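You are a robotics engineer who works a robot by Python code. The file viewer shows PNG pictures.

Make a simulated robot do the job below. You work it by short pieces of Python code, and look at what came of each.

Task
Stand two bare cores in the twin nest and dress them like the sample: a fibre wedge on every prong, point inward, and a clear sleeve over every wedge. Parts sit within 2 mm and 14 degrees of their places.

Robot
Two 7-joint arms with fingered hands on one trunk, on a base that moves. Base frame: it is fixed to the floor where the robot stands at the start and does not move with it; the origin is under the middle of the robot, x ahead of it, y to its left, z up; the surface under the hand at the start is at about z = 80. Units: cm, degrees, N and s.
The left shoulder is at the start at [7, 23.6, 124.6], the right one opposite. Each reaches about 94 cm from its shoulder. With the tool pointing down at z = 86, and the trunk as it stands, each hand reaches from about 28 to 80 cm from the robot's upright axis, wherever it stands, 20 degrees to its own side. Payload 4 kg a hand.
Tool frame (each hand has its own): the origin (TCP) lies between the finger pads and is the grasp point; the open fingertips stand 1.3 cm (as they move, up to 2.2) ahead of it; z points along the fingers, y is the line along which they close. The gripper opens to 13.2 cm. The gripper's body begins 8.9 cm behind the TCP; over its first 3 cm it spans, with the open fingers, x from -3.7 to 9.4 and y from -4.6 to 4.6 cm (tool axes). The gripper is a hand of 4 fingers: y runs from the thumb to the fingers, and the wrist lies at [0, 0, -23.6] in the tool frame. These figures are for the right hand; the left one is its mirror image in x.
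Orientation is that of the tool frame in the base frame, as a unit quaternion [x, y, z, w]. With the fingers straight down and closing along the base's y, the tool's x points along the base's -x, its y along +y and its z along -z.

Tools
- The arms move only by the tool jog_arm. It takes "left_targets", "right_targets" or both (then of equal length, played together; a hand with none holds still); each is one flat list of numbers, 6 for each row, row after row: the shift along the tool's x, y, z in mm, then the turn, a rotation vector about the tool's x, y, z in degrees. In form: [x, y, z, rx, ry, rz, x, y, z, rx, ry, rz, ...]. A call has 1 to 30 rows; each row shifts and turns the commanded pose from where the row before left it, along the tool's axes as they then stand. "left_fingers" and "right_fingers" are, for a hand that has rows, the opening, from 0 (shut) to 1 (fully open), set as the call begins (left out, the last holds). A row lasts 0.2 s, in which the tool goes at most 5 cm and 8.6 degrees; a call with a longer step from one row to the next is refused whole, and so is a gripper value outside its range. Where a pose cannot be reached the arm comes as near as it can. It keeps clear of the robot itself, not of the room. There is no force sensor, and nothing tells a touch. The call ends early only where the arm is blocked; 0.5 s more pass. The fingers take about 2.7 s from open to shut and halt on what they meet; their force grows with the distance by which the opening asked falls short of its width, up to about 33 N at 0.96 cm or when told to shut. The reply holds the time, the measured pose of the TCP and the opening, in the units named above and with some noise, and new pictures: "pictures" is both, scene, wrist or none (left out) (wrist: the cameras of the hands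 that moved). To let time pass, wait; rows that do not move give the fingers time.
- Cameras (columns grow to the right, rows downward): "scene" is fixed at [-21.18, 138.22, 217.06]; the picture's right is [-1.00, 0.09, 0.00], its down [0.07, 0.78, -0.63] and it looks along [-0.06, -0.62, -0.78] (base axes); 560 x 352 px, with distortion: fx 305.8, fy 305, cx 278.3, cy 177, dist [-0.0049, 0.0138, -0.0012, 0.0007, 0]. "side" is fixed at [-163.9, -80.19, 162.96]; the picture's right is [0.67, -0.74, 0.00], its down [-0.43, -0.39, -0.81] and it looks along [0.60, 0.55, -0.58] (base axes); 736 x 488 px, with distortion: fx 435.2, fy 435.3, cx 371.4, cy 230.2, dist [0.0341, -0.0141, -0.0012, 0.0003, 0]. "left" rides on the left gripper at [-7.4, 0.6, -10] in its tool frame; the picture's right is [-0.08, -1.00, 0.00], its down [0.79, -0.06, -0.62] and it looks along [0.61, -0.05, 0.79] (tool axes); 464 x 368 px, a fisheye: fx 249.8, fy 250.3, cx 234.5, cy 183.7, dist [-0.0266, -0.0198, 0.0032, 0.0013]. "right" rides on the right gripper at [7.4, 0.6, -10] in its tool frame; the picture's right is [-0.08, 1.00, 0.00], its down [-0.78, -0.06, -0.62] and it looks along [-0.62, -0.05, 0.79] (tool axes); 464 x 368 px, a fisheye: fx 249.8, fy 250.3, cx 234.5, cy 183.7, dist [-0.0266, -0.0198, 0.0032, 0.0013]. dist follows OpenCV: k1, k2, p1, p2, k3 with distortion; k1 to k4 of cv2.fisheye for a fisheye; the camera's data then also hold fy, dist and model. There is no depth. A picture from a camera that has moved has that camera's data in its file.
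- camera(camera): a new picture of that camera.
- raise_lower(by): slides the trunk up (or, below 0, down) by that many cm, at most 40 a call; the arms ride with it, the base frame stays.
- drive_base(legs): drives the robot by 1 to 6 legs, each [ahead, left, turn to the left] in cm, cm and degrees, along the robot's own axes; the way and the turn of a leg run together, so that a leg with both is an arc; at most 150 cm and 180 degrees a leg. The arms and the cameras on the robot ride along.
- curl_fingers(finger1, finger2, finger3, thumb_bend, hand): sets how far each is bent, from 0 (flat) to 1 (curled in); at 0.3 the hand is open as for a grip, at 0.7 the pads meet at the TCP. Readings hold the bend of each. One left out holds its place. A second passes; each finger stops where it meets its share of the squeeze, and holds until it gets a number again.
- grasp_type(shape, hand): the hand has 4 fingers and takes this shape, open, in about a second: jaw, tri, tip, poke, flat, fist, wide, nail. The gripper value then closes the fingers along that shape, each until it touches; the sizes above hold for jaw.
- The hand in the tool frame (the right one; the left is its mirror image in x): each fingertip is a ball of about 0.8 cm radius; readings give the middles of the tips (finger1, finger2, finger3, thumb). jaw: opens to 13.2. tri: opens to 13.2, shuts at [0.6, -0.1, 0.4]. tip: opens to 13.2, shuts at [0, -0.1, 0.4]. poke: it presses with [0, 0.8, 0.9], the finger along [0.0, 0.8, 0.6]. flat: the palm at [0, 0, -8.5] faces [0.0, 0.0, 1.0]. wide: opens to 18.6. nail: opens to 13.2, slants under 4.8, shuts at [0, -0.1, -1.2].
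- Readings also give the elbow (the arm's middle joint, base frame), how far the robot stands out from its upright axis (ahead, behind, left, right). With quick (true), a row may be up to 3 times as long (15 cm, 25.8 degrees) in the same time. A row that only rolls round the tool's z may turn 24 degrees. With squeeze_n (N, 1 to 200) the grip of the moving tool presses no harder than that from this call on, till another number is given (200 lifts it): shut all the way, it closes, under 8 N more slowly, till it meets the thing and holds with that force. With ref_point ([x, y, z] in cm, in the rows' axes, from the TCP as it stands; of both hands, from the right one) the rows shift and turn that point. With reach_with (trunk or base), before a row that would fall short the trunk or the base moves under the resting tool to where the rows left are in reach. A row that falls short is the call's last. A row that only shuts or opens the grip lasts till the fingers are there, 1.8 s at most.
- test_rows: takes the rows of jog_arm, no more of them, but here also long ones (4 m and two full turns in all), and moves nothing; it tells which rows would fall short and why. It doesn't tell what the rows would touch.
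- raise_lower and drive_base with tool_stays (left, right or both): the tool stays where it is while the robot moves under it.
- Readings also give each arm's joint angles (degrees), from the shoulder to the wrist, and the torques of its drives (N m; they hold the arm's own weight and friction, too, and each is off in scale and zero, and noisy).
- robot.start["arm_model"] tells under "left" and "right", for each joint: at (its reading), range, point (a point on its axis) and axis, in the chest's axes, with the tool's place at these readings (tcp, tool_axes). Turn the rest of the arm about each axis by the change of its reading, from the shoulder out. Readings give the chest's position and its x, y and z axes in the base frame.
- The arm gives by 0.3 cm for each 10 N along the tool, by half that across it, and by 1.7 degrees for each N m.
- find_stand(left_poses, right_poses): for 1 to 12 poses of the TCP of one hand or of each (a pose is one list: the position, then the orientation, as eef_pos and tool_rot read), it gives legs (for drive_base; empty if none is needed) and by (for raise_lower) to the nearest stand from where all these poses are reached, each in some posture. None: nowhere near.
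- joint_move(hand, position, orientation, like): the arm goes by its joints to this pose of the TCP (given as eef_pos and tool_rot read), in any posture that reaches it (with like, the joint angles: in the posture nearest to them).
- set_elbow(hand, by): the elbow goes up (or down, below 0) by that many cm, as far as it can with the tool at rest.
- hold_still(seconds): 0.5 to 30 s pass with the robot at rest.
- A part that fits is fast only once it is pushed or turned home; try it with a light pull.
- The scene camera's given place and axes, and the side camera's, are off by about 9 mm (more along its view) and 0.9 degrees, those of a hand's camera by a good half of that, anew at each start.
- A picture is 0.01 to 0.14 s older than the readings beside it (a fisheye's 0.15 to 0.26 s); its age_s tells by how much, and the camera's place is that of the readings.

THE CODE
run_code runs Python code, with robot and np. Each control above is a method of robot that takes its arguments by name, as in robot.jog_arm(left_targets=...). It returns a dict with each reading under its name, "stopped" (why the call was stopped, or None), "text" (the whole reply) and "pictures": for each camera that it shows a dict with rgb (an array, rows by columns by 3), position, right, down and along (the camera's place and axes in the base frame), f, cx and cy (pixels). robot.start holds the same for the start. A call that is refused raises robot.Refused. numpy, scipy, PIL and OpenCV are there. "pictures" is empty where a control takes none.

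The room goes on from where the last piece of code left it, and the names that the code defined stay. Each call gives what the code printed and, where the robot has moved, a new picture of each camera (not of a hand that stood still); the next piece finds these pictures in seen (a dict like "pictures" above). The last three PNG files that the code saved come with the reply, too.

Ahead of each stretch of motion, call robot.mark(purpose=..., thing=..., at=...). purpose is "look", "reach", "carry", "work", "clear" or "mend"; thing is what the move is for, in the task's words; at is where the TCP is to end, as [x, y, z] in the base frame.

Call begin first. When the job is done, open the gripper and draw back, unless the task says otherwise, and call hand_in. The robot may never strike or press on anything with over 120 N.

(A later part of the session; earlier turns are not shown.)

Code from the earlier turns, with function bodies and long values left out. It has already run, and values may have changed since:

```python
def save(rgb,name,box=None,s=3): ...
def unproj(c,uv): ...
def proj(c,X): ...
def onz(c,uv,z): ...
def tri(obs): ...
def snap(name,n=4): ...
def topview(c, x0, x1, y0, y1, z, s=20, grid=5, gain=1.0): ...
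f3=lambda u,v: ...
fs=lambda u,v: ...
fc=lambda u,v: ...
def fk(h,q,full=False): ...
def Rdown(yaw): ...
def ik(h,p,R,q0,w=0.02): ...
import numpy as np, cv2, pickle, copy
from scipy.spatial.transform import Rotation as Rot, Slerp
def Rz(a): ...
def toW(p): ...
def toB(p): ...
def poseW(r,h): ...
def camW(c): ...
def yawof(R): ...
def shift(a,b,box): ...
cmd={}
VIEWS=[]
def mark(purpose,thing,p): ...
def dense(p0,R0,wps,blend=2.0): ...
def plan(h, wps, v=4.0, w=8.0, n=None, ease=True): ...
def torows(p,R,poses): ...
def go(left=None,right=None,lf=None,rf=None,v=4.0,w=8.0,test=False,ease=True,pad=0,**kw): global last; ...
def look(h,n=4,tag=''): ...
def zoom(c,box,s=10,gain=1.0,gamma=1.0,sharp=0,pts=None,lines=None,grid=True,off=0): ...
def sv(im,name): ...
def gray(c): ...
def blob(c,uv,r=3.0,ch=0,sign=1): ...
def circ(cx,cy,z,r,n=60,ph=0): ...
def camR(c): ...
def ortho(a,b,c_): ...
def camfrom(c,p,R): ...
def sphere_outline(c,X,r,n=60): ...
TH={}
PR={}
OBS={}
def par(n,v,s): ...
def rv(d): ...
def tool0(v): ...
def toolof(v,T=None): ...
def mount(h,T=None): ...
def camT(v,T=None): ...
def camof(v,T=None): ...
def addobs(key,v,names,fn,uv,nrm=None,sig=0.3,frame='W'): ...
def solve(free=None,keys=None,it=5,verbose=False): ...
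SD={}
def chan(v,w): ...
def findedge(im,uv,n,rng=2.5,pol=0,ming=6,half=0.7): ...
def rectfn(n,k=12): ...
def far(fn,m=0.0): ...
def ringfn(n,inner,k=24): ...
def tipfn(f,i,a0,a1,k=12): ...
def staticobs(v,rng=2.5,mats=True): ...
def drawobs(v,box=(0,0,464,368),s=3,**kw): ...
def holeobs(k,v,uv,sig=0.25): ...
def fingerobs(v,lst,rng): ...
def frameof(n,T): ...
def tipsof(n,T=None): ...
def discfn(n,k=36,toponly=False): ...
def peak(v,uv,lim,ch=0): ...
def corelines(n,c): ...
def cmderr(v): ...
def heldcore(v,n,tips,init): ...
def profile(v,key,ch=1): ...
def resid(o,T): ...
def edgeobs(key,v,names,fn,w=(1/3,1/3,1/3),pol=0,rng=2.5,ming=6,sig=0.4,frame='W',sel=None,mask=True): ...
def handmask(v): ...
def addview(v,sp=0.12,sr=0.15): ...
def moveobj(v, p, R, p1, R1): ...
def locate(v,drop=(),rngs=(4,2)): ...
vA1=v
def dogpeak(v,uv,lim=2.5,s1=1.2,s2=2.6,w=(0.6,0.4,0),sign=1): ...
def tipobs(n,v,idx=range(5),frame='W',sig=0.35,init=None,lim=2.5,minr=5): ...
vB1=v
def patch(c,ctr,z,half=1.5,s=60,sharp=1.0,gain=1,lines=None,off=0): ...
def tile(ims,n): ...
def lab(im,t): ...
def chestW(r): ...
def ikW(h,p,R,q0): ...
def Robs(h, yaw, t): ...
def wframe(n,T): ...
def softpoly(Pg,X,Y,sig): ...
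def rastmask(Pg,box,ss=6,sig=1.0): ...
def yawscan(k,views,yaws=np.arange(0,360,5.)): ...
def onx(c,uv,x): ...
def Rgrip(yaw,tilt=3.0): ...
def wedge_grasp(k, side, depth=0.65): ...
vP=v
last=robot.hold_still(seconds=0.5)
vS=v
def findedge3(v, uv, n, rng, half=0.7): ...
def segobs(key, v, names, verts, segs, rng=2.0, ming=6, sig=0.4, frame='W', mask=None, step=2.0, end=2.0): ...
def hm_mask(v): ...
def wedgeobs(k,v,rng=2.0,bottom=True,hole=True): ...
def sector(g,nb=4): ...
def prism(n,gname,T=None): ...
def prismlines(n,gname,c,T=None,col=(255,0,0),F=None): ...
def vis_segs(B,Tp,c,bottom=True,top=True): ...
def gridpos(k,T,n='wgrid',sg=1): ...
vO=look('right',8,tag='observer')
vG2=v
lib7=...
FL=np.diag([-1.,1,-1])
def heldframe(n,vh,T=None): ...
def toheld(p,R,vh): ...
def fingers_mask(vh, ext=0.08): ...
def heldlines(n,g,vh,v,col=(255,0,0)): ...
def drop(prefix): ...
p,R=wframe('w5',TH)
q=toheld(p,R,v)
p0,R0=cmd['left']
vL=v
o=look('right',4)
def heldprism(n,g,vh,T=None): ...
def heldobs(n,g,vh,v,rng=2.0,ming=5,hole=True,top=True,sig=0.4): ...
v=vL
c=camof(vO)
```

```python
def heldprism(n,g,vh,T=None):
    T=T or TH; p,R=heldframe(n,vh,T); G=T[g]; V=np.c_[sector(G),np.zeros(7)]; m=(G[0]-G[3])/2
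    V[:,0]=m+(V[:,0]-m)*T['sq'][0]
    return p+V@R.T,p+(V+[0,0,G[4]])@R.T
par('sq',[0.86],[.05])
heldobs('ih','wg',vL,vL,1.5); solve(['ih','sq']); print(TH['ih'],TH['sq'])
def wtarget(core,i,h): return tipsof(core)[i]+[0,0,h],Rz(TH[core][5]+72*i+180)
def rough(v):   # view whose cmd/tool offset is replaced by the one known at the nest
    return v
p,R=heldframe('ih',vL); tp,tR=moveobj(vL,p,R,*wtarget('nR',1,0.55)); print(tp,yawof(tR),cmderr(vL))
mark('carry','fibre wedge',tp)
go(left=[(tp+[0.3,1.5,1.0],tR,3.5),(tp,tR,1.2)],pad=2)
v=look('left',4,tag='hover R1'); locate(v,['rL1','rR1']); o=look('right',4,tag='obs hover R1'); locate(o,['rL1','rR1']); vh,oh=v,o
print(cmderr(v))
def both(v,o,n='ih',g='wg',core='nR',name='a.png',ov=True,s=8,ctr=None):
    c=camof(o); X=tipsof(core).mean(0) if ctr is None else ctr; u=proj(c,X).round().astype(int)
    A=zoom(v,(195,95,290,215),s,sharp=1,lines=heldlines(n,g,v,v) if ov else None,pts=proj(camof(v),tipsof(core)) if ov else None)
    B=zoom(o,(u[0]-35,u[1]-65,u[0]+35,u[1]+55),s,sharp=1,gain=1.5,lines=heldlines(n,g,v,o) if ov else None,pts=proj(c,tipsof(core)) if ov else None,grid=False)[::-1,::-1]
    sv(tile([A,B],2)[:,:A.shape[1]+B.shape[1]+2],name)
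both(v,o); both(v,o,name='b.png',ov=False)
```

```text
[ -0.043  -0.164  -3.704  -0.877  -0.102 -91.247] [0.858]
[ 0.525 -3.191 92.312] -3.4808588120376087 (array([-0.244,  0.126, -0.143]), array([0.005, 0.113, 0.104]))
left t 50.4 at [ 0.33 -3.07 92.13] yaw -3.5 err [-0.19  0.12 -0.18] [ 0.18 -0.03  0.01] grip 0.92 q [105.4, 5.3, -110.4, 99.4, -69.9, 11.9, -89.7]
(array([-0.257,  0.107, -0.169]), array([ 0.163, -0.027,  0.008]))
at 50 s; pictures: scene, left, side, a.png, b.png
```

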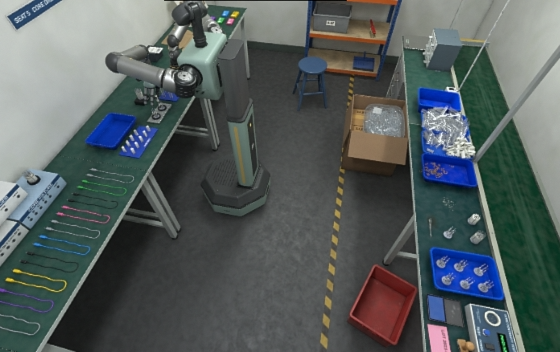

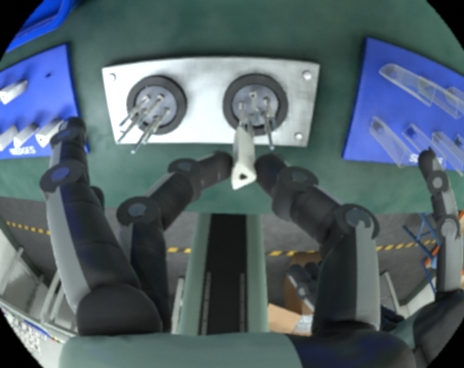

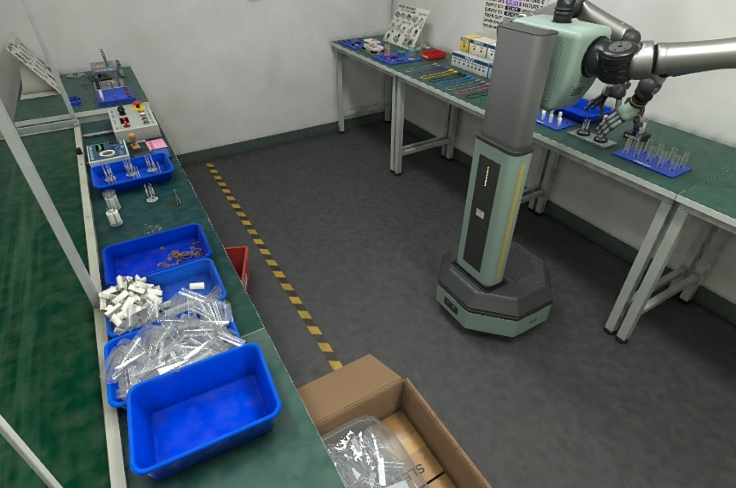

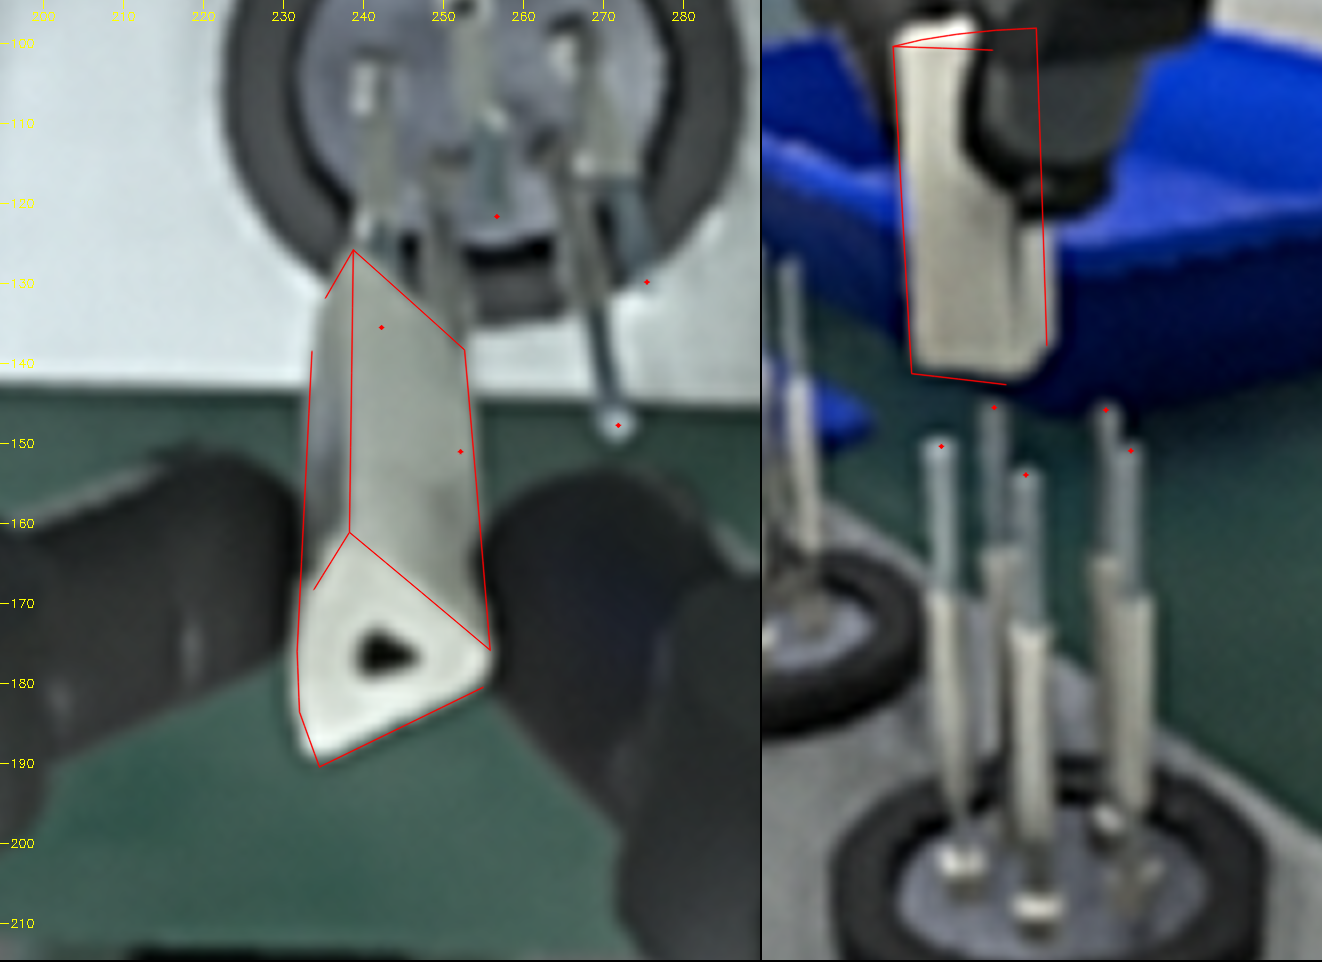

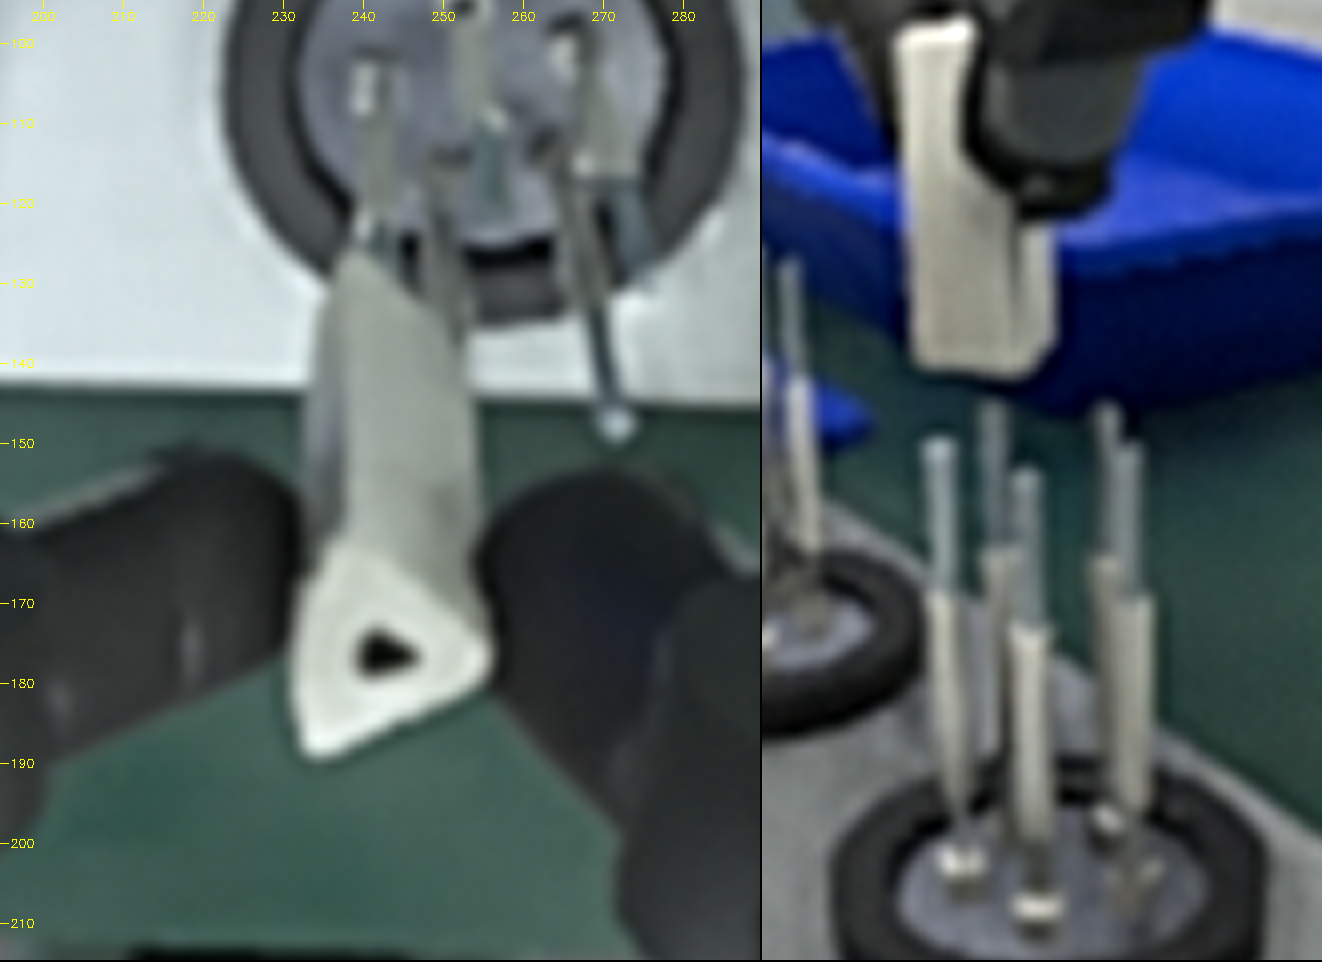

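```python
lib8=r'''
par('pr',[0.125,0.05],[.03,.08])
def hullmask(c,X,m=2):
    h=cv2.convexHull(proj(c,X).astype(np.float32))
    return lambda uv:np.array([cv2.pointPolygonTest(h,(float(a),float(b)),True)>-m for a,b in uv],bool)
def segdist(uv,a,b):
    d=b-a; t=np.clip(((uv-a)@d)/(d@d),0,1); return np.linalg.norm(uv-a-t[:,None]*d,axis=1)
def prongobs(core,v,occ=(),rng=1.5,L=1.8,idx=range(5),vh=None,sig=0.35,ming=5):
    c=camof(v); tp=tipsof(core); ax=frameof(core,TH)[1][:,2]
    others=[(proj(c,t),proj(c,t-ax*5.5),250/np.linalg.norm(t-c['position'])) for n_ in('nR','nL') for t in tipsof(n_)]
    ms=[hullmask(c,X) for X in occ]; n=0
    for i in range(5):
        key='%sp%d'%(core,i); OBS.pop((v['id'],key),None)
        if i not in idx: continue
        d=tp[i]-c['position']; d/=np.linalg.norm(d); l=np.cross(ax,d); l/=np.linalg.norm(l); up=np.cross(d,l)
        def verts(T,i=i,l=l,up=up):
            t=tipsof(core,T)[i]; a=frameof(core,T)[1][:,2]; r=T['pr'][0]; e=t+up*T['pr'][1]
            return np.array([t+l*r-a*.15,t+l*r-a*L,t-l*r-a*.15,t-l*r-a*L,e-l*.02,e+l*.02])
        me=(0 if core=='nR' else 5)+i
        def mask(X,uv,c,me=me):
            h=hm_mask(v)(X,uv,c)
            for m in ms: h|=m(uv)
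            for j,(a,b,s) in enumerate(others):
                if j!=me: h|=segdist(uv,a,b)<0.17*s+1.6
            if vh is not None and vh is not v: h|=fingers_mask(vh)(X,uv,c)
            return h
        segs=[(0,1),(2,3)]+([(4,5)] if abs(d[2])<0.55 else [])
        n+=segobs(key,v,[core,'cg','pr'],verts,segs,rng,ming,sig,mask=mask,step=2.0,end=0.5)
    return n
def vistips(core,v,occ):
    c=camof(v); uv=proj(c,tipsof(core)); hid=hm_mask(v)(None,uv,c)
    for X in occ: hid|=hullmask(c,X,3)(uv)
    return tipobs(core,v,idx=[i for i in range(5) if not hid[i]],lim=1.6,minr=12)
def occ_static(v,occ):
    # drop bench edges that lie behind parts
    c=camof(v); ms=[hullmask(c,X,2.5) for X in occ]
    for k in [k for k in OBS if k[0]==v['id'] and k[1] in('plate','rL0','rR0','matW','matS')]:
        o=OBS[k]; hid=np.zeros(len(o['uv']),bool)
        for m in ms: hid|=m(o['uv'])
        if hid.all(): OBS.pop(k); continue
        kp=~hid; o['uv']=o['uv'][kp]; o['n']=o['n'][kp]; o['pol']=o['pol'][kp]; o['fn']=(lambda T,c,f=o['fn'],kp=kp:f(T,c)[kp])
def corehull(core,r=1.35):
    p=TH[core]; return np.vstack([circ(p[0],p[1],z,r,10) for z in(81.6,p[2]+TH['cg'][3])])
def keysof(*vs): return [k for k in OBS if k[0] in [v['id'] for v in vs]]
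'''
exec(lib8)
drop('ih'); v,o=vh,oh
for rng in(2.5,1.5,1.2):
    W_=[np.vstack(heldprism('ih','wg',v))]
    for vv in(v,o):
        staticobs(vv,2); [OBS.pop((vv['id'],k),None) for k in('rL1','rR1')]; occ_static(vv,W_+[corehull('nR'),corehull('nL')])
        heldobs('ih','wg',v,vv,rng)
        for core in('nR','nL'): prongobs(core,vv,W_,rng=min(rng,1.5),vh=v)
    for core in('nR','nL'): vistips(core,v,W_)
    solve(['ih','sq','pr','v%d'%v['id'],'v%d'%o['id']],keysof(v,o))
for vv in(vA1,vB1,vP,vL):
    for core in(['nR'] if vv is vA1 else['nR','nL']): prongobs(core,vv); vistips(core,vv,[])
solve()
for n in('ih','sq','pr','nR','nL','cg','mleft','mright','wg','ho','eb'): print(n,TH[n],SD[n])
p,R=heldframe('ih',v); tp_,tR_=wtarget('nR',1,0); print('offset',p-tp_,Rot.from_matrix(R@tR_.T).as_rotvec(degrees=True))
A=drawobs(v,(195,95,290,215),8,sharp=1); B=drawobs(o,(200,160,290,280),8,sharp=1,gain=1.5)[::-1,::-1]; sv(np.hstack([A,B]),'a.png')
```

```text
Traceback (most recent call last):
  File "code47", line 58, in <module>
    for core in(['nR'] if vv is vA1 else['nR','nL']): prongobs(core,vv); vistips(core,vv,[])
                                                                         ~~~~~~~^^^^^^^^^^^^
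  File "code29", line 11, in tipobs
    q,z,ok=dogpeak(v,uv[i],lim)
           ~~~~~~~^^^^^^^^^^^^^
  File "code29", line 6, in dogpeak
    z=map_coordinates(sub,[Y-y0,X-x0],order=3,mode='nearest'); rr=np.hypot(X-uv[0],Y-uv[1]); z[rr>lim]=-1e9; k=z.argmax()
ValueError: can't extend empty axis 1 using modes other than 'constant' or 'empty'
at 50 s; pictures: none, as the robot has not moved
```

```python
def vistips(core,v,occ):
    c=camof(v); uv=proj(c,tipsof(core)); hid=hm_mask(v)(None,uv,c)|(uv[:,0]<8)|(uv[:,0]>455)|(uv[:,1]<8)|(uv[:,1]>330)
    for X in occ: hid|=hullmask(c,X,3)(uv)
    return tipobs(core,v,idx=[i for i in range(5) if not hid[i]],lim=1.6,minr=12)
for vv in(vA1,vB1,vP,vL):
    for core in(['nR'] if vv is vA1 else['nR','nL']): prongobs(core,vv); vistips(core,vv,[])
solve()
for n in('ih','sq','pr','nR','nL','cg','mleft','mright','wg','ho','eb'): print(n,TH[n],SD[n])
p,R=heldframe('ih',v); tp_,tR_=wtarget('nR',1,0); print('offset',p-tp_,Rot.from_matrix(R@tR_.T).as_rotvec(degrees=True))
A=drawobs(v,(195,95,290,215),8,sharp=1); B=drawobs(o,(200,160,290,280),8,sharp=1,gain=1.5)[::-1,::-1]; sv(np.hstack([A,B]),'a.png')
```

```text
ih [  0.051  -0.139  -3.61   -0.999   0.354 -91.779] [0.035 0.031 0.042 0.14  0.204 0.368]
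sq [0.866] [0.007]
pr [0.137 0.071] [0.001 0.016]
nR [ 0.095 -4.322 81.157  0.01   0.006 13.223] [0.041 0.039 0.083 0.048 0.049 0.137]
nL [ 0.045  4.705 81.163  0.001 -0.003 34.307] [0.04  0.039 0.083 0.049 0.049 0.16 ]
cg [1.973 0.369 1.153 6.724] [0.007 0.08  0.002 0.08 ]
mleft [ 0.056  0.233 -0.277 -0.188  0.108  0.061] [0.033 0.032 0.037 0.046 0.059 0.075]
mright [-0.614 -0.178  0.451 -0.408 -0.445 -0.155] [0.036 0.039 0.037 0.091 0.096 0.088]
wg [0.742 0.4   0.912 0.655 4.002 0.125] [0.011 0.01  0.003 0.01  0.01  0.006]
ho [-0.028] [0.011]
eb [0.42] [0.02]
offset [0.116 0.008 0.665] [ 0.085  0.272 -0.459]
at 50 s; pictures: a.png
```

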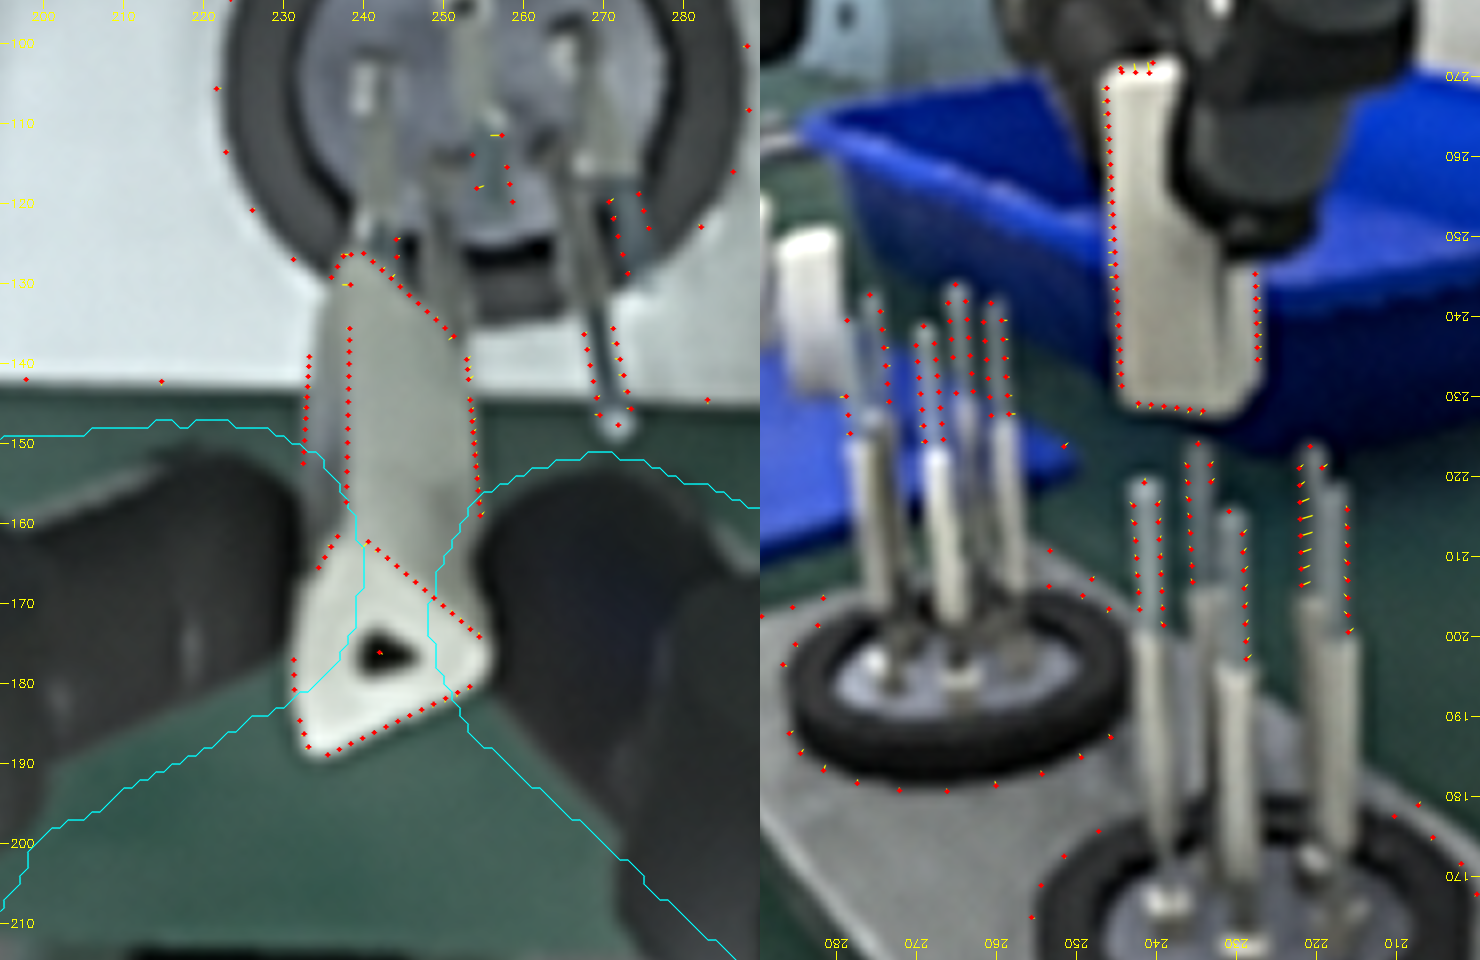

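```python
lib9=r'''
SEATED=[]   # hulls of parts already in place
def reprior(n,s): PR[n]=(TH[n].copy(),np.ones(len(TH[n]))*np.array(s,float))
def measure(core,i,tag='',rngs=(2.5,1.5,1.2),ps=(.08,.08,.08,2,2,3),show=True,holder='left'):
    global vh,oh
    v=look(holder,3,tag=tag); o=look('right' if holder=='left' else 'left',3,tag='obs '+tag); addview(v); addview(o)
    if oh is not None: # the watching hand has not moved
        po_,Ro_=toolof(oh); p0_,R0_=tool0(o); par('v%d'%o['id'],np.r_[po_-p0_,Rot.from_matrix(Ro_@R0_.T).as_rotvec(degrees=True)],[.05]*3+[.1]*3)
    reprior('ih',ps); reprior('sq',0.02)
    for n in('nR','nL'): reprior(n,[.04,.04,.01,.15,.15,1.0] if n==core else [.01,.01,.005,.02,.02,.2])
    fr=['v%d'%v['id'],'v%d'%o['id']]
    for vv in(v,o):
        for rng in((4,2) if vv is v else (2,)):
            staticobs(vv,rng); [OBS.pop((vv['id'],k),None) for k in('rL1','rR1')]
            occ_static(vv,[np.vstack(heldprism('ih','wg',v)),corehull('nR',CR['nR']),corehull('nL',CR['nL'])]); solve(['v%d'%vv['id']],keysof(vv))
    for rng in rngs:
        W_=[np.vstack(heldprism('ih','wg',v))]
        for vv in(v,o):
            heldobs('ih','wg',v,vv,rng)
            for n in('nR','nL'): prongobs(n,vv,W_,rng=min(rng,1.5),vh=v)
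        for n in('nR','nL'): vistips(n,v,W_)
        solve(['ih','sq','nR','nL']+fr,keysof(v,o),it=4)
    vh,oh=v,o
    p,R=heldframe('ih',v); tp_,tR_=wtarget(core,i,0); off=p-tp_; rot=Rot.from_matrix(R@tR_.T).as_rotvec(degrees=True)
    rm=[np.sqrt(np.mean(np.minimum(np.concatenate([resid(OBS[k],TH) for k in keysof(vv) if k[1].startswith('ih')] or [np.zeros(1)])**2,2))) for vv in(v,o)]
    print(tag,'offset',off,'rot',rot.round(1),'| ih',TH['ih'],'sq',TH['sq'],'core',TH[core],'rms',np.round(rm,2),'cmderr',cmderr(v)[0])
    if show:
        u=proj(camof(o),tipsof(core).mean(0)).round().astype(int)
        A=drawobs(v,(195,95,290,215),7,sharp=1); B=drawobs(o,(u[0]-40,u[1]-65,u[0]+40,u[1]+55),7,sharp=1,gain=1.5)[::-1,::-1]; sv(np.hstack([A,B]),'m.png')
    for k in keysof(v,o): OBS.pop(k)
    return off,rot
CR={'nR':1.35,'nL':1.35}
'''
exec(lib9)
drop('ih')
ARCH={k:OBS.pop(k) for k in list(OBS) if k[1][:2] in('nR','nL')}
p,R=heldframe('ih',vh); tp,tR=moveobj(vh,p,R,*wtarget('nR',1,0.2))
go(left=[(tp,cmd['left'][1]) if False else (cmd['left'][0]+[-0.116,-0.008,-0.45],cmd['left'][1])],pad=2)
off,rot=measure('nR',1,'near R1')
```

```text
left t 51.1 at [ 0.12 -3.05 91.61] yaw -3.5 err [-0.29  0.15 -0.25] [ 0.18 -0.03  0.01] grip 0.92 q [104.9, 5.3, -110.6, 99.7, -69.6, 11.3, -89.5]
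near R1 offset [-0.011  0.024  0.164] rot [ 0.  0. -1.] | ih [  0.06   -0.141  -3.622  -1.017   0.082 -91.814] sq [0.866] core [ 0.104 -4.312 81.16  -0.015  0.037 13.683] rms [0.4  0.19] cmderr [-0.284  0.141 -0.19 ]
at 51 s; pictures: scene, left, side, m.png
```

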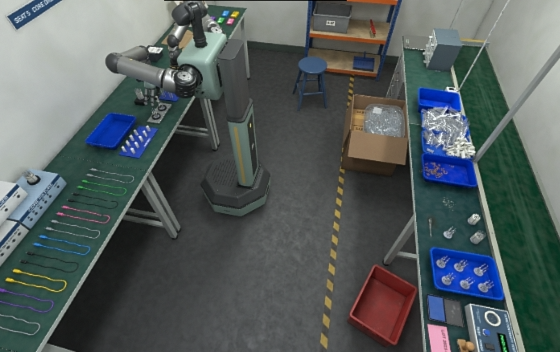

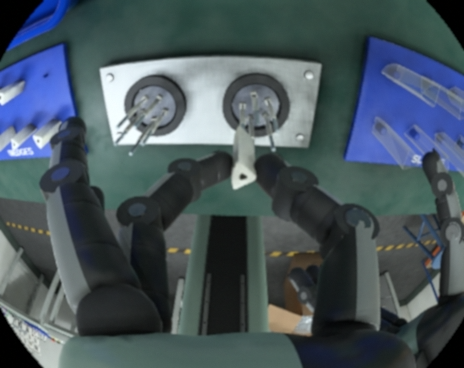

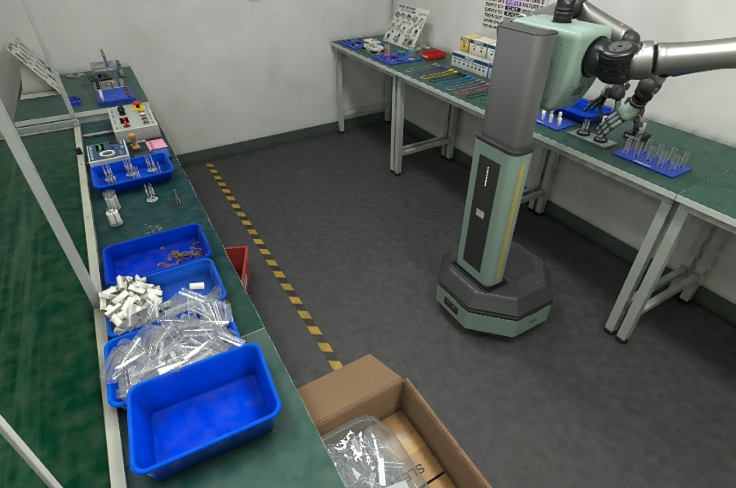

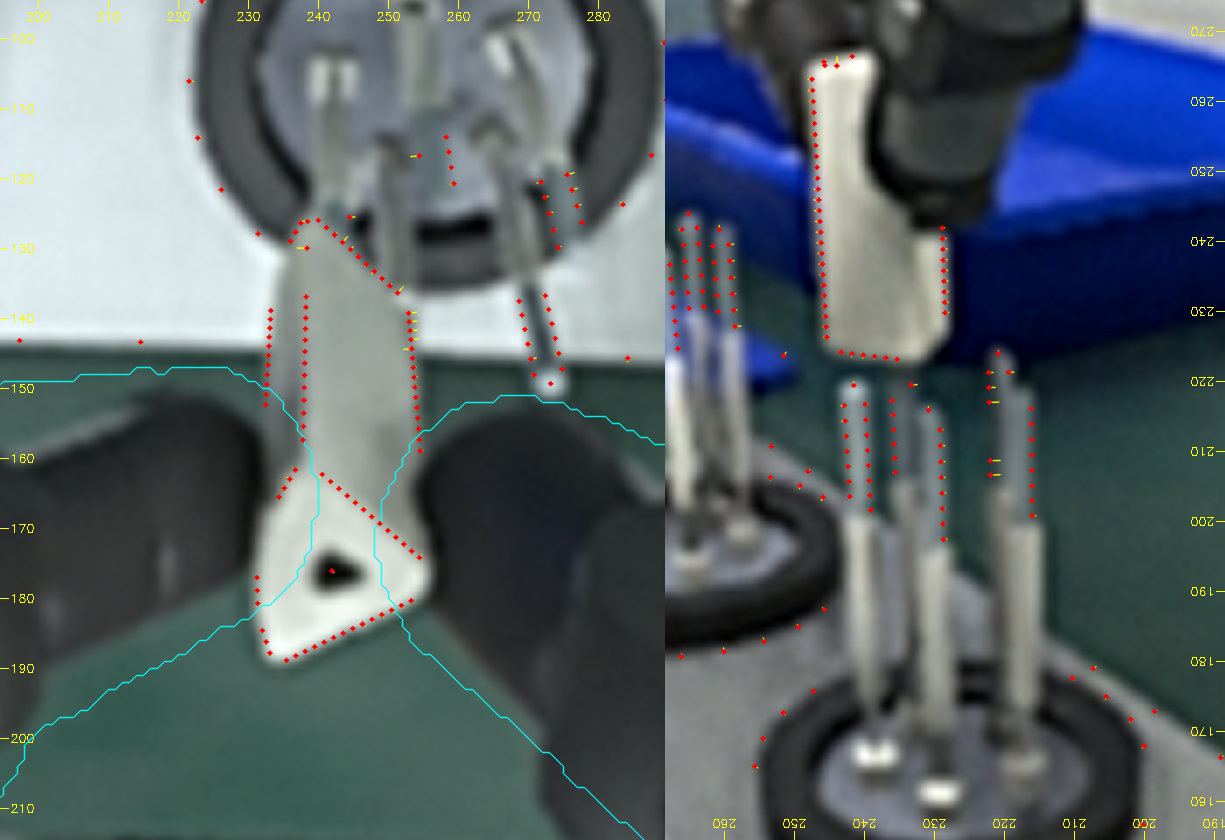

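```python
p0,R0=cmd['left']
go(left=[(p0+[0.01,-0.02,-0.7],R0)],v=0.35,ease=False,pad=2)
off,rot=measure('nR',1,'in1 R1')
```

```text
left t 52.2 at [ 0.13 -3.07 91.17] yaw -3.5 err [-0.28  0.15  0.01] [ 0.18 -0.03  0.01] grip 0.92 q [104.3, 5.1, -111.1, 99.1, -69.3, 10.8, -89.8]
in1 R1 offset [ 0.03  -0.035 -0.451] rot [-0.   0.2 -1.3] | ih [  0.058  -0.14   -3.613  -1.038   0.249 -92.151] sq [0.865] core [ 0.104 -4.326 81.159  0.009  0.039 13.601] rms [0.31 0.2 ] cmderr [-0.245  0.086 -0.115]
at 52 s; pictures: scene, left, side, m.png
```

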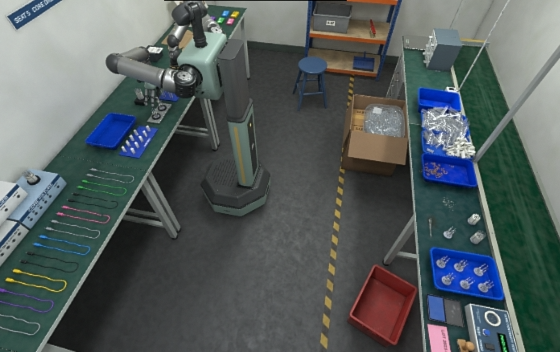

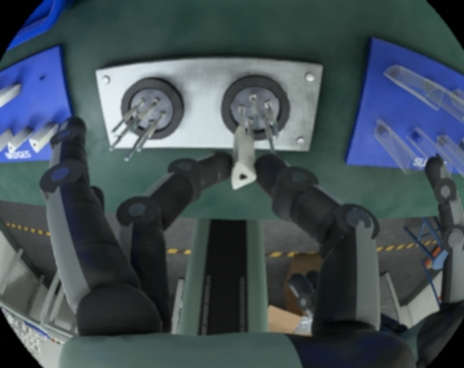

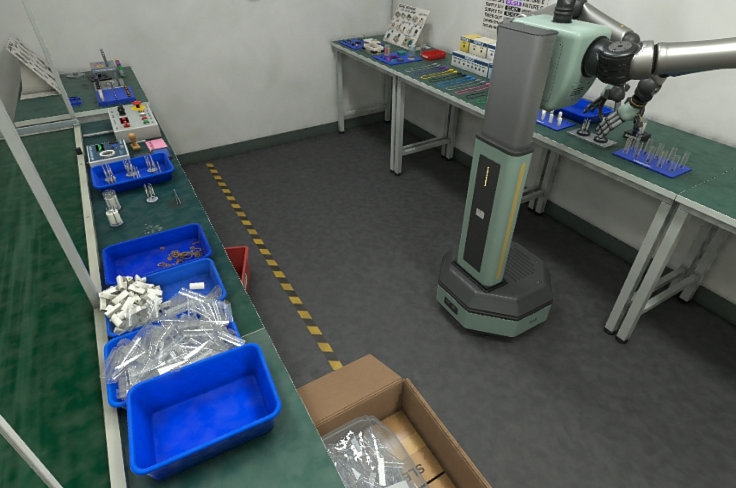

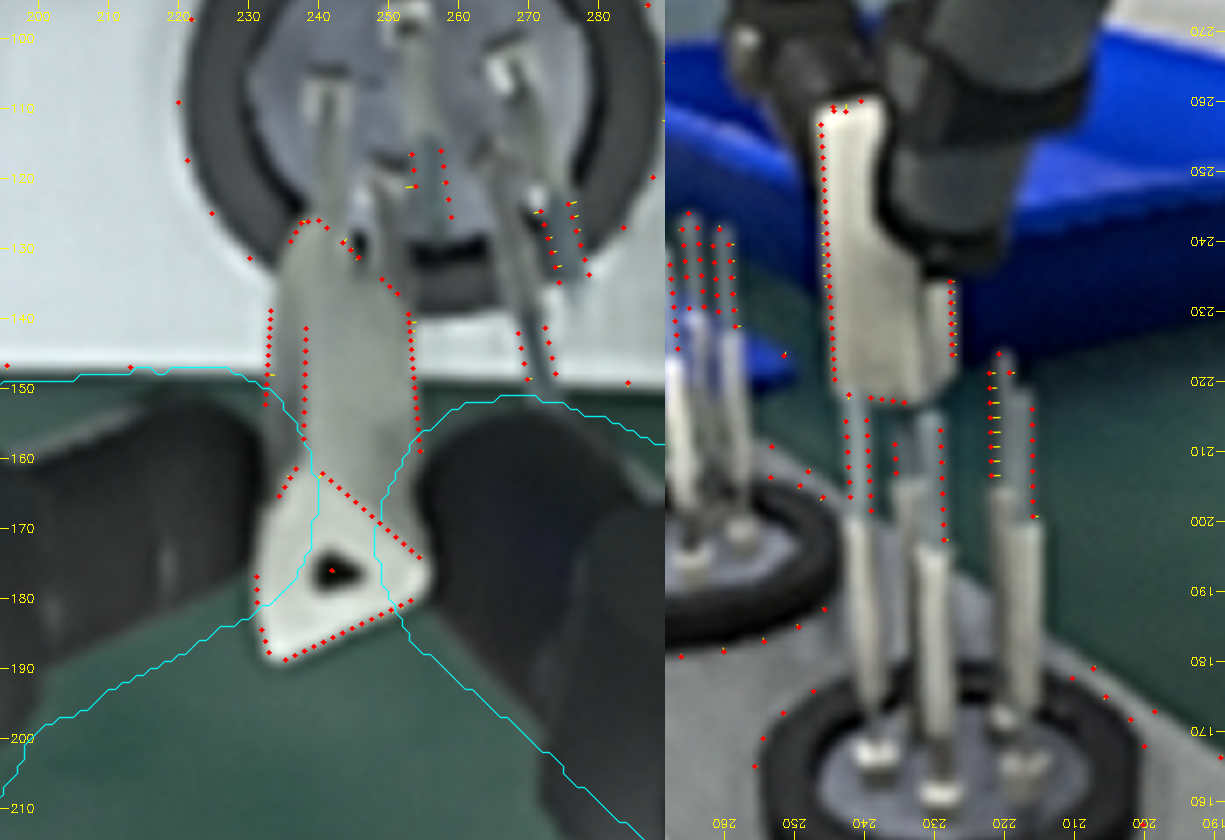

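```python
p0,R0=cmd['left']
go(left=[(p0+[-0.02,0.03,-1.0],Rz(1.2)@R0,0.6),(p0+[-0.02,0.03,-1.9],Rz(1.2)@R0,0.35)],ease=False,pad=2)
off,rot=measure('nR',1,'in2 R1',rngs=(4,2.5,1.5),ps=(.1,.1,.3,3,3,4)); print(toolof(vh)[0],last['left_fingertips'])
```

```text
left t 53.7 at [ 0.08 -3.03 89.25] yaw -2.4 err [-0.32  0.16 -0.01] [ 0.26  0.2  -0.13] grip 0.92 q [102.5, 4.8, -112.2, 98.4, -68.4, 9.2, -89.3]
in2 R1 offset [-0.031  0.066 -2.329] rot [-0.3  0.5  0.1] | ih [ -0.008  -0.181  -3.707  -1.607   0.224 -92.226] sq [0.869] core [ 0.093 -4.276 81.159 -0.086  0.029 13.184] rms [0.53 0.31] cmderr [-0.206  0.238 -0.001]
[ 0.193 -2.951 89.262] [[-2.29, 9.0, -0.36], [0.01, 1.02, 0.52], [2.3, 8.97, -0.32], [0.02, -1.49, 0.25]]
at 54 s; pictures: scene, left, side, m.png
```

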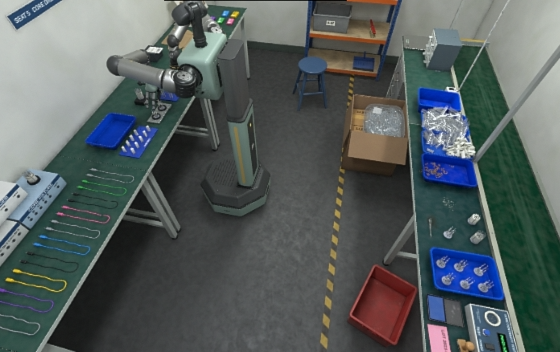

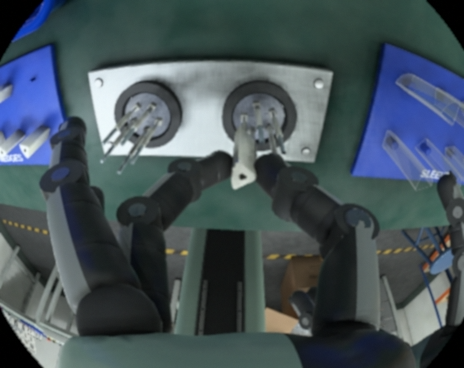

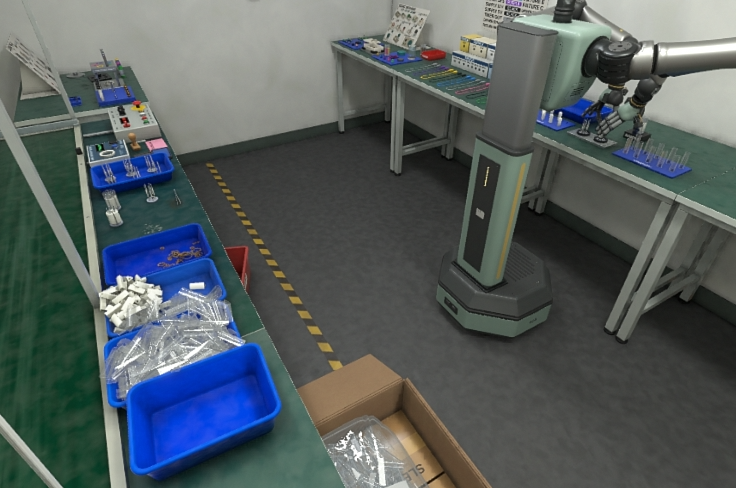

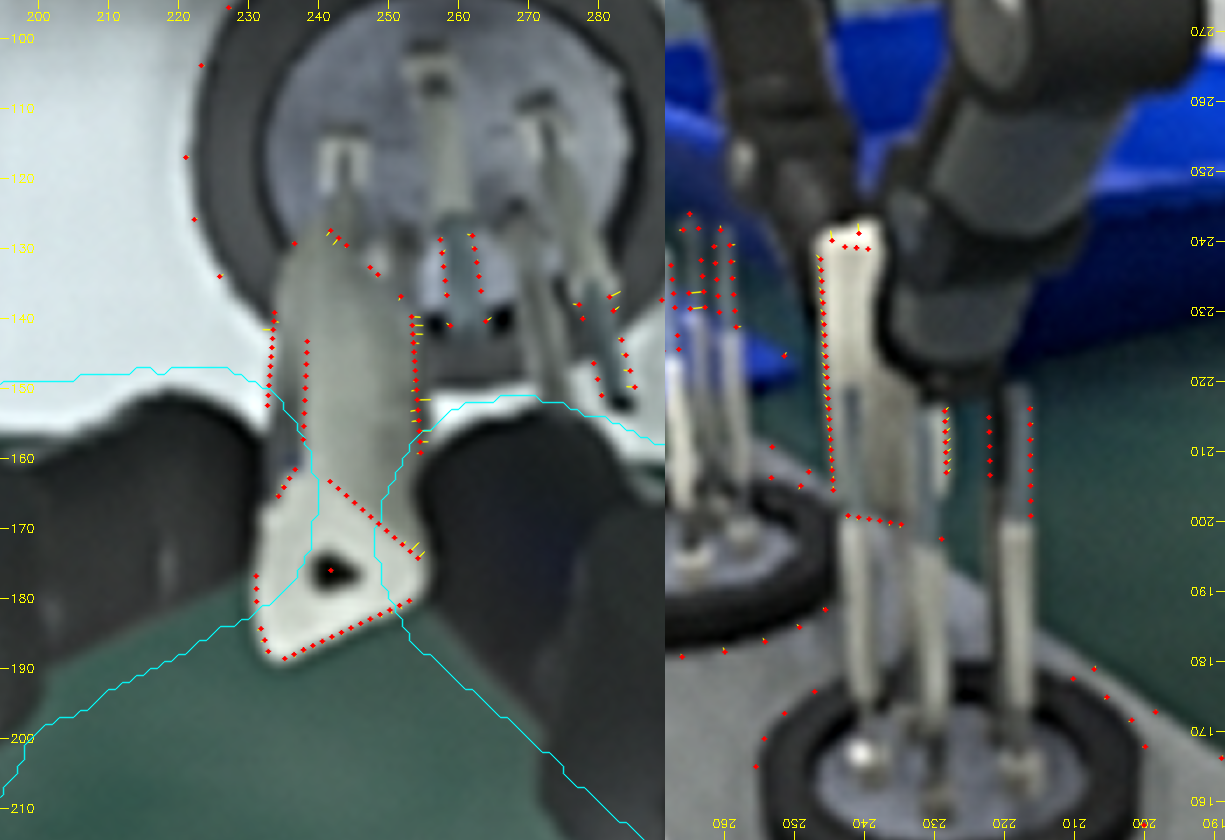

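```python
mark('clear','fibre wedge',cmd['left'][0])
go(left=[cmd['left']],lf=0.19,pad=1)
v=look('left',3,tag='rel R1'); locate(v,['rL1','rR1']); o=look('right',3,tag='obs rel R1'); locate(o,['rL1','rR1'])
def seatedhull(core,i,z=81.75,g='wg'):
    p,R=wtarget(core,i,0); p[2]=z; V=np.c_[sector(TH[g]),np.zeros(7)]; return p+V@R.T,p+(V+[0,0,TH[g][4]])@R.T
def seatlines(core,i,v,z=81.75,g='wg',col=(255,0,0)):
    c=camof(v); B,Tp=seatedhull(core,i,z,g); V=np.vstack([B,Tp]); return [(proj(c,np.linspace(V[a],V[b],5)),col) for a,b in vis_segs(B,Tp,c)]
def show2(v,o,core,lv=None,lo=None,name='m.png',s=7):
    X=np.r_[TH[core][:2],85]; ims=[]
    for vv,l in((v,lv),(o,lo)):
        u=proj(camof(vv),X).round().astype(int); im=zoom(vv,(u[0]-45,u[1]-60,u[0]+45,u[1]+60),s,sharp=1,gain=1.5 if vv['hand']=='right' else 1,lines=l,grid=False)
        ims.append(im[::-1,::-1])
    sv(np.hstack(ims),name)
show2(v,o,'nR',seatlines('nR',1,v),seatlines('nR',1,o))
```

```text
left t 55.3 at [ 0.08 -3.03 89.28] yaw -2.4 err [-0.32  0.15  0.02] [ 0.28  0.09 -0.13] grip 2.44 q [102.5, 4.8, -112.2, 98.4, -68.4, 9.3, -89.3]
at 55 s; pictures: scene, left, side, m.png
```

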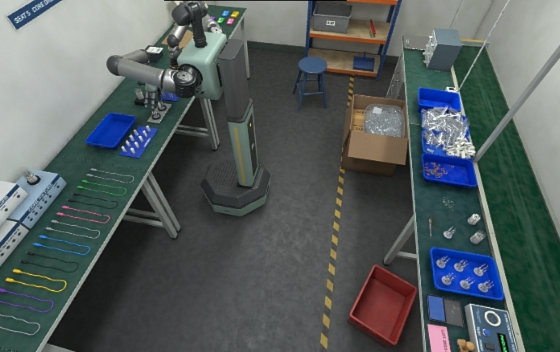

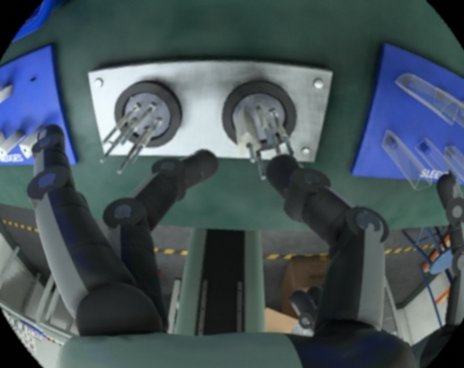

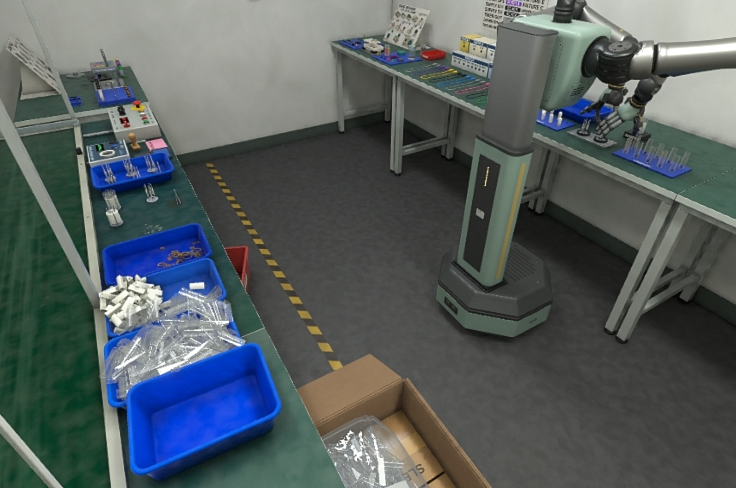

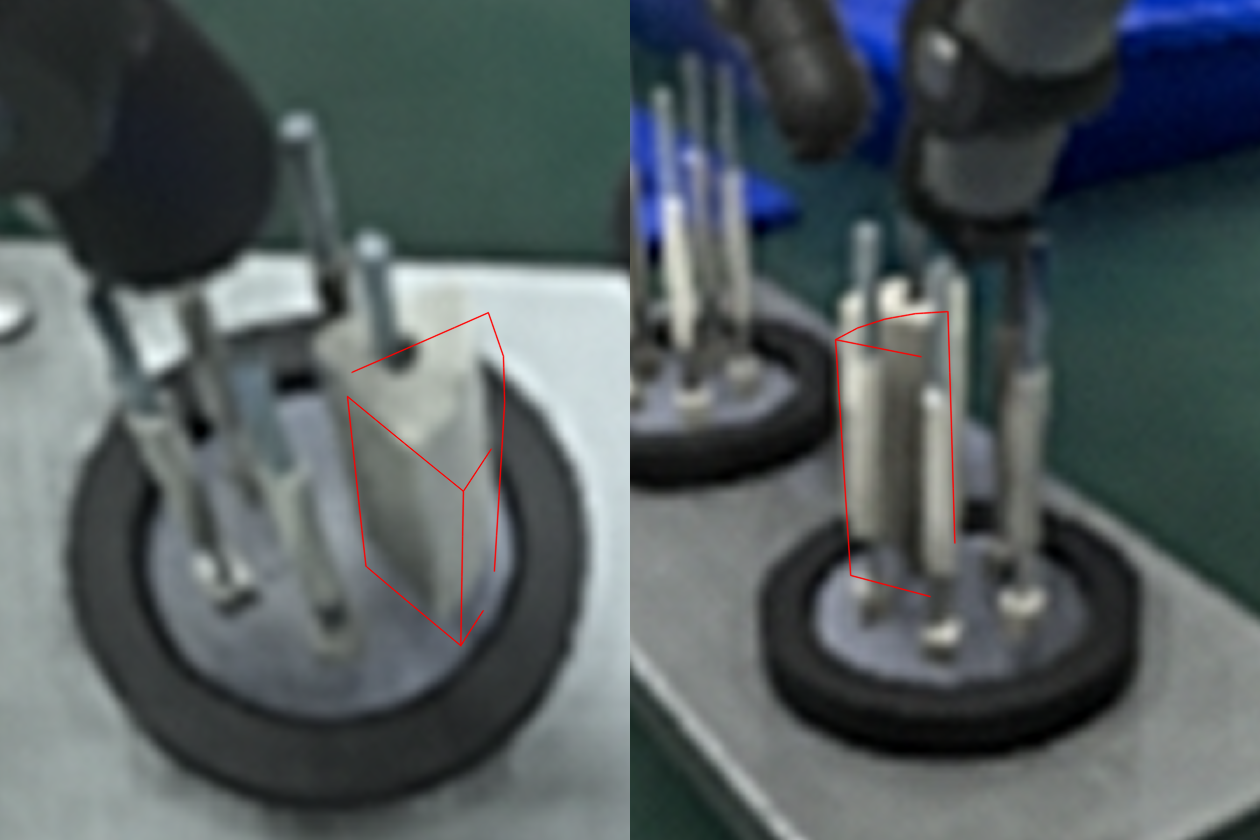

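```python
def fitseated(n,core,i,views,z=82.1,g='wg',rngs=(4,2.5,1.5),extra=()):
    p,R=wtarget(core,i,0); par(n,[p[0],p[1],z,0,0,TH[core][5]+72*i+180],[.15,.15,.5,2,2,12])
    for rng in rngs:
        for v in views:
            c=camof(v); B,Tp=prism(n,g); segs=vis_segs(B,Tp,c)
            pl=[(proj(c,t),proj(c,t-[0,0,6]),250/np.linalg.norm(t-c['position']),np.linalg.norm((t-c['position'])[:2])) for t in np.vstack([tipsof('nR'),tipsof('nL')])]
            def mask(X,uv,c,v=v,pl=pl):
                h=hm_mask(v)(X,uv,c); D=np.linalg.norm((X-c['position'])[:,:2],axis=1)
                for a,b,s,d in pl: h|=(segdist(uv,a,b)<0.2*s+1.2)&(d<D)
                for Xh in extra: h|=hullmask(c,Xh,1.5)(uv)&(np.linalg.norm((Xh.mean(0)-c['position'])[:2])<D)
                return h
            segobs(n+'e',v,[n,g],lambda T:np.vstack(prism(n,g,T)),segs,rng,5,mask=mask,step=1.5)
        solve([n],keysof(*views))
    q=TH[n]; print(n,'rel prong',(q[:2]-p[:2]).round(2),'z %.2f'%q[2],'tilt',q[3:5].round(1),'dyaw %.1f'%((q[5]-TH[core][5]-72*i-180+180)%360-180),SD[n].round(2))
for rng in(3,1.5):
    reprior('nR',[.1,.1,.01,.2,.2,3])
    W_=[np.vstack(seatedhull('nR',1,82.1))]
    for vv in(v,o): prongobs('nR',vv,W_,rng=rng)
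    vistips('nR',v,[]); solve(['nR'],keysof(v,o))
print(TH['nR'])
fitseated('R1','nR',1,[v,o])
show2(v,o,'nR',prismlines('R1','wg',camof(v)),prismlines('R1','wg',camof(o)))
def sideview(v,ctr,z0,z1,half=3,s=80,gain=1,dist=0.0):
    c=camof(v); d=np.r_[np.array(ctr)-c['position'][:2],0]; d/=np.linalg.norm(d); l=np.array([d[1],-d[0],0])
    a=(np.arange(int(2*half*s))+.5)/s-half; z=z1-(np.arange(int((z1-z0)*s))+.5)/s
    X=np.r_[ctr,0]-dist*d+a[None,:,None]*l+z[:,None,None]*np.array([0,0,1.]); uv=proj(c,X).astype(np.float32)
    im=c['rgbf']; im=im+1.0*(im-cv2.GaussianBlur(im,(0,0),1.3))
    im=np.clip(cv2.remap(im,uv[...,0],uv[...,1],cv2.INTER_CUBIC)*gain,0,255).astype(np.uint8)
    for zz in np.arange(np.ceil(z0),z1): r=int((z1-zz)*s); cv2.line(im,(0,r),(14,r),(255,255,0),1); cv2.putText(im,'%d'%zz,(16,r+4),0,0.4,(255,255,0),1)
    return im
sc=tri([(camof(VIEWS[1]),(283,229)),(camof(vS),(245.3,257))]); print(sc)
sv(tile([sideview(vv,sc[:2],80,92,3,60,g,1.7) for vv,g in((VIEWS[1],1.5),(vS,1.5),(VIEWS[9],1),(VIEWS[6],1))],4),'a.png')
sv(tile([sideview(vO,TH['nR'][:2],80,89,3,80,1.6,1.15),sideview(o,TH['nR'][:2],80,89,3,80,1.6,-0.5)],2),'b.png')
```

```text
[-0.096 -4.316 81.16   0.205  0.009 15.319]
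R1 rel prong [ 0.21 -0.  ] z 82.42 tilt [2.8 0.3] dyaw -9.4 [0.02 0.01 0.02 0.25 0.31 0.48]
[18.887 -9.377 88.746]
at 55 s; pictures: m.png, a.png, b.png
```

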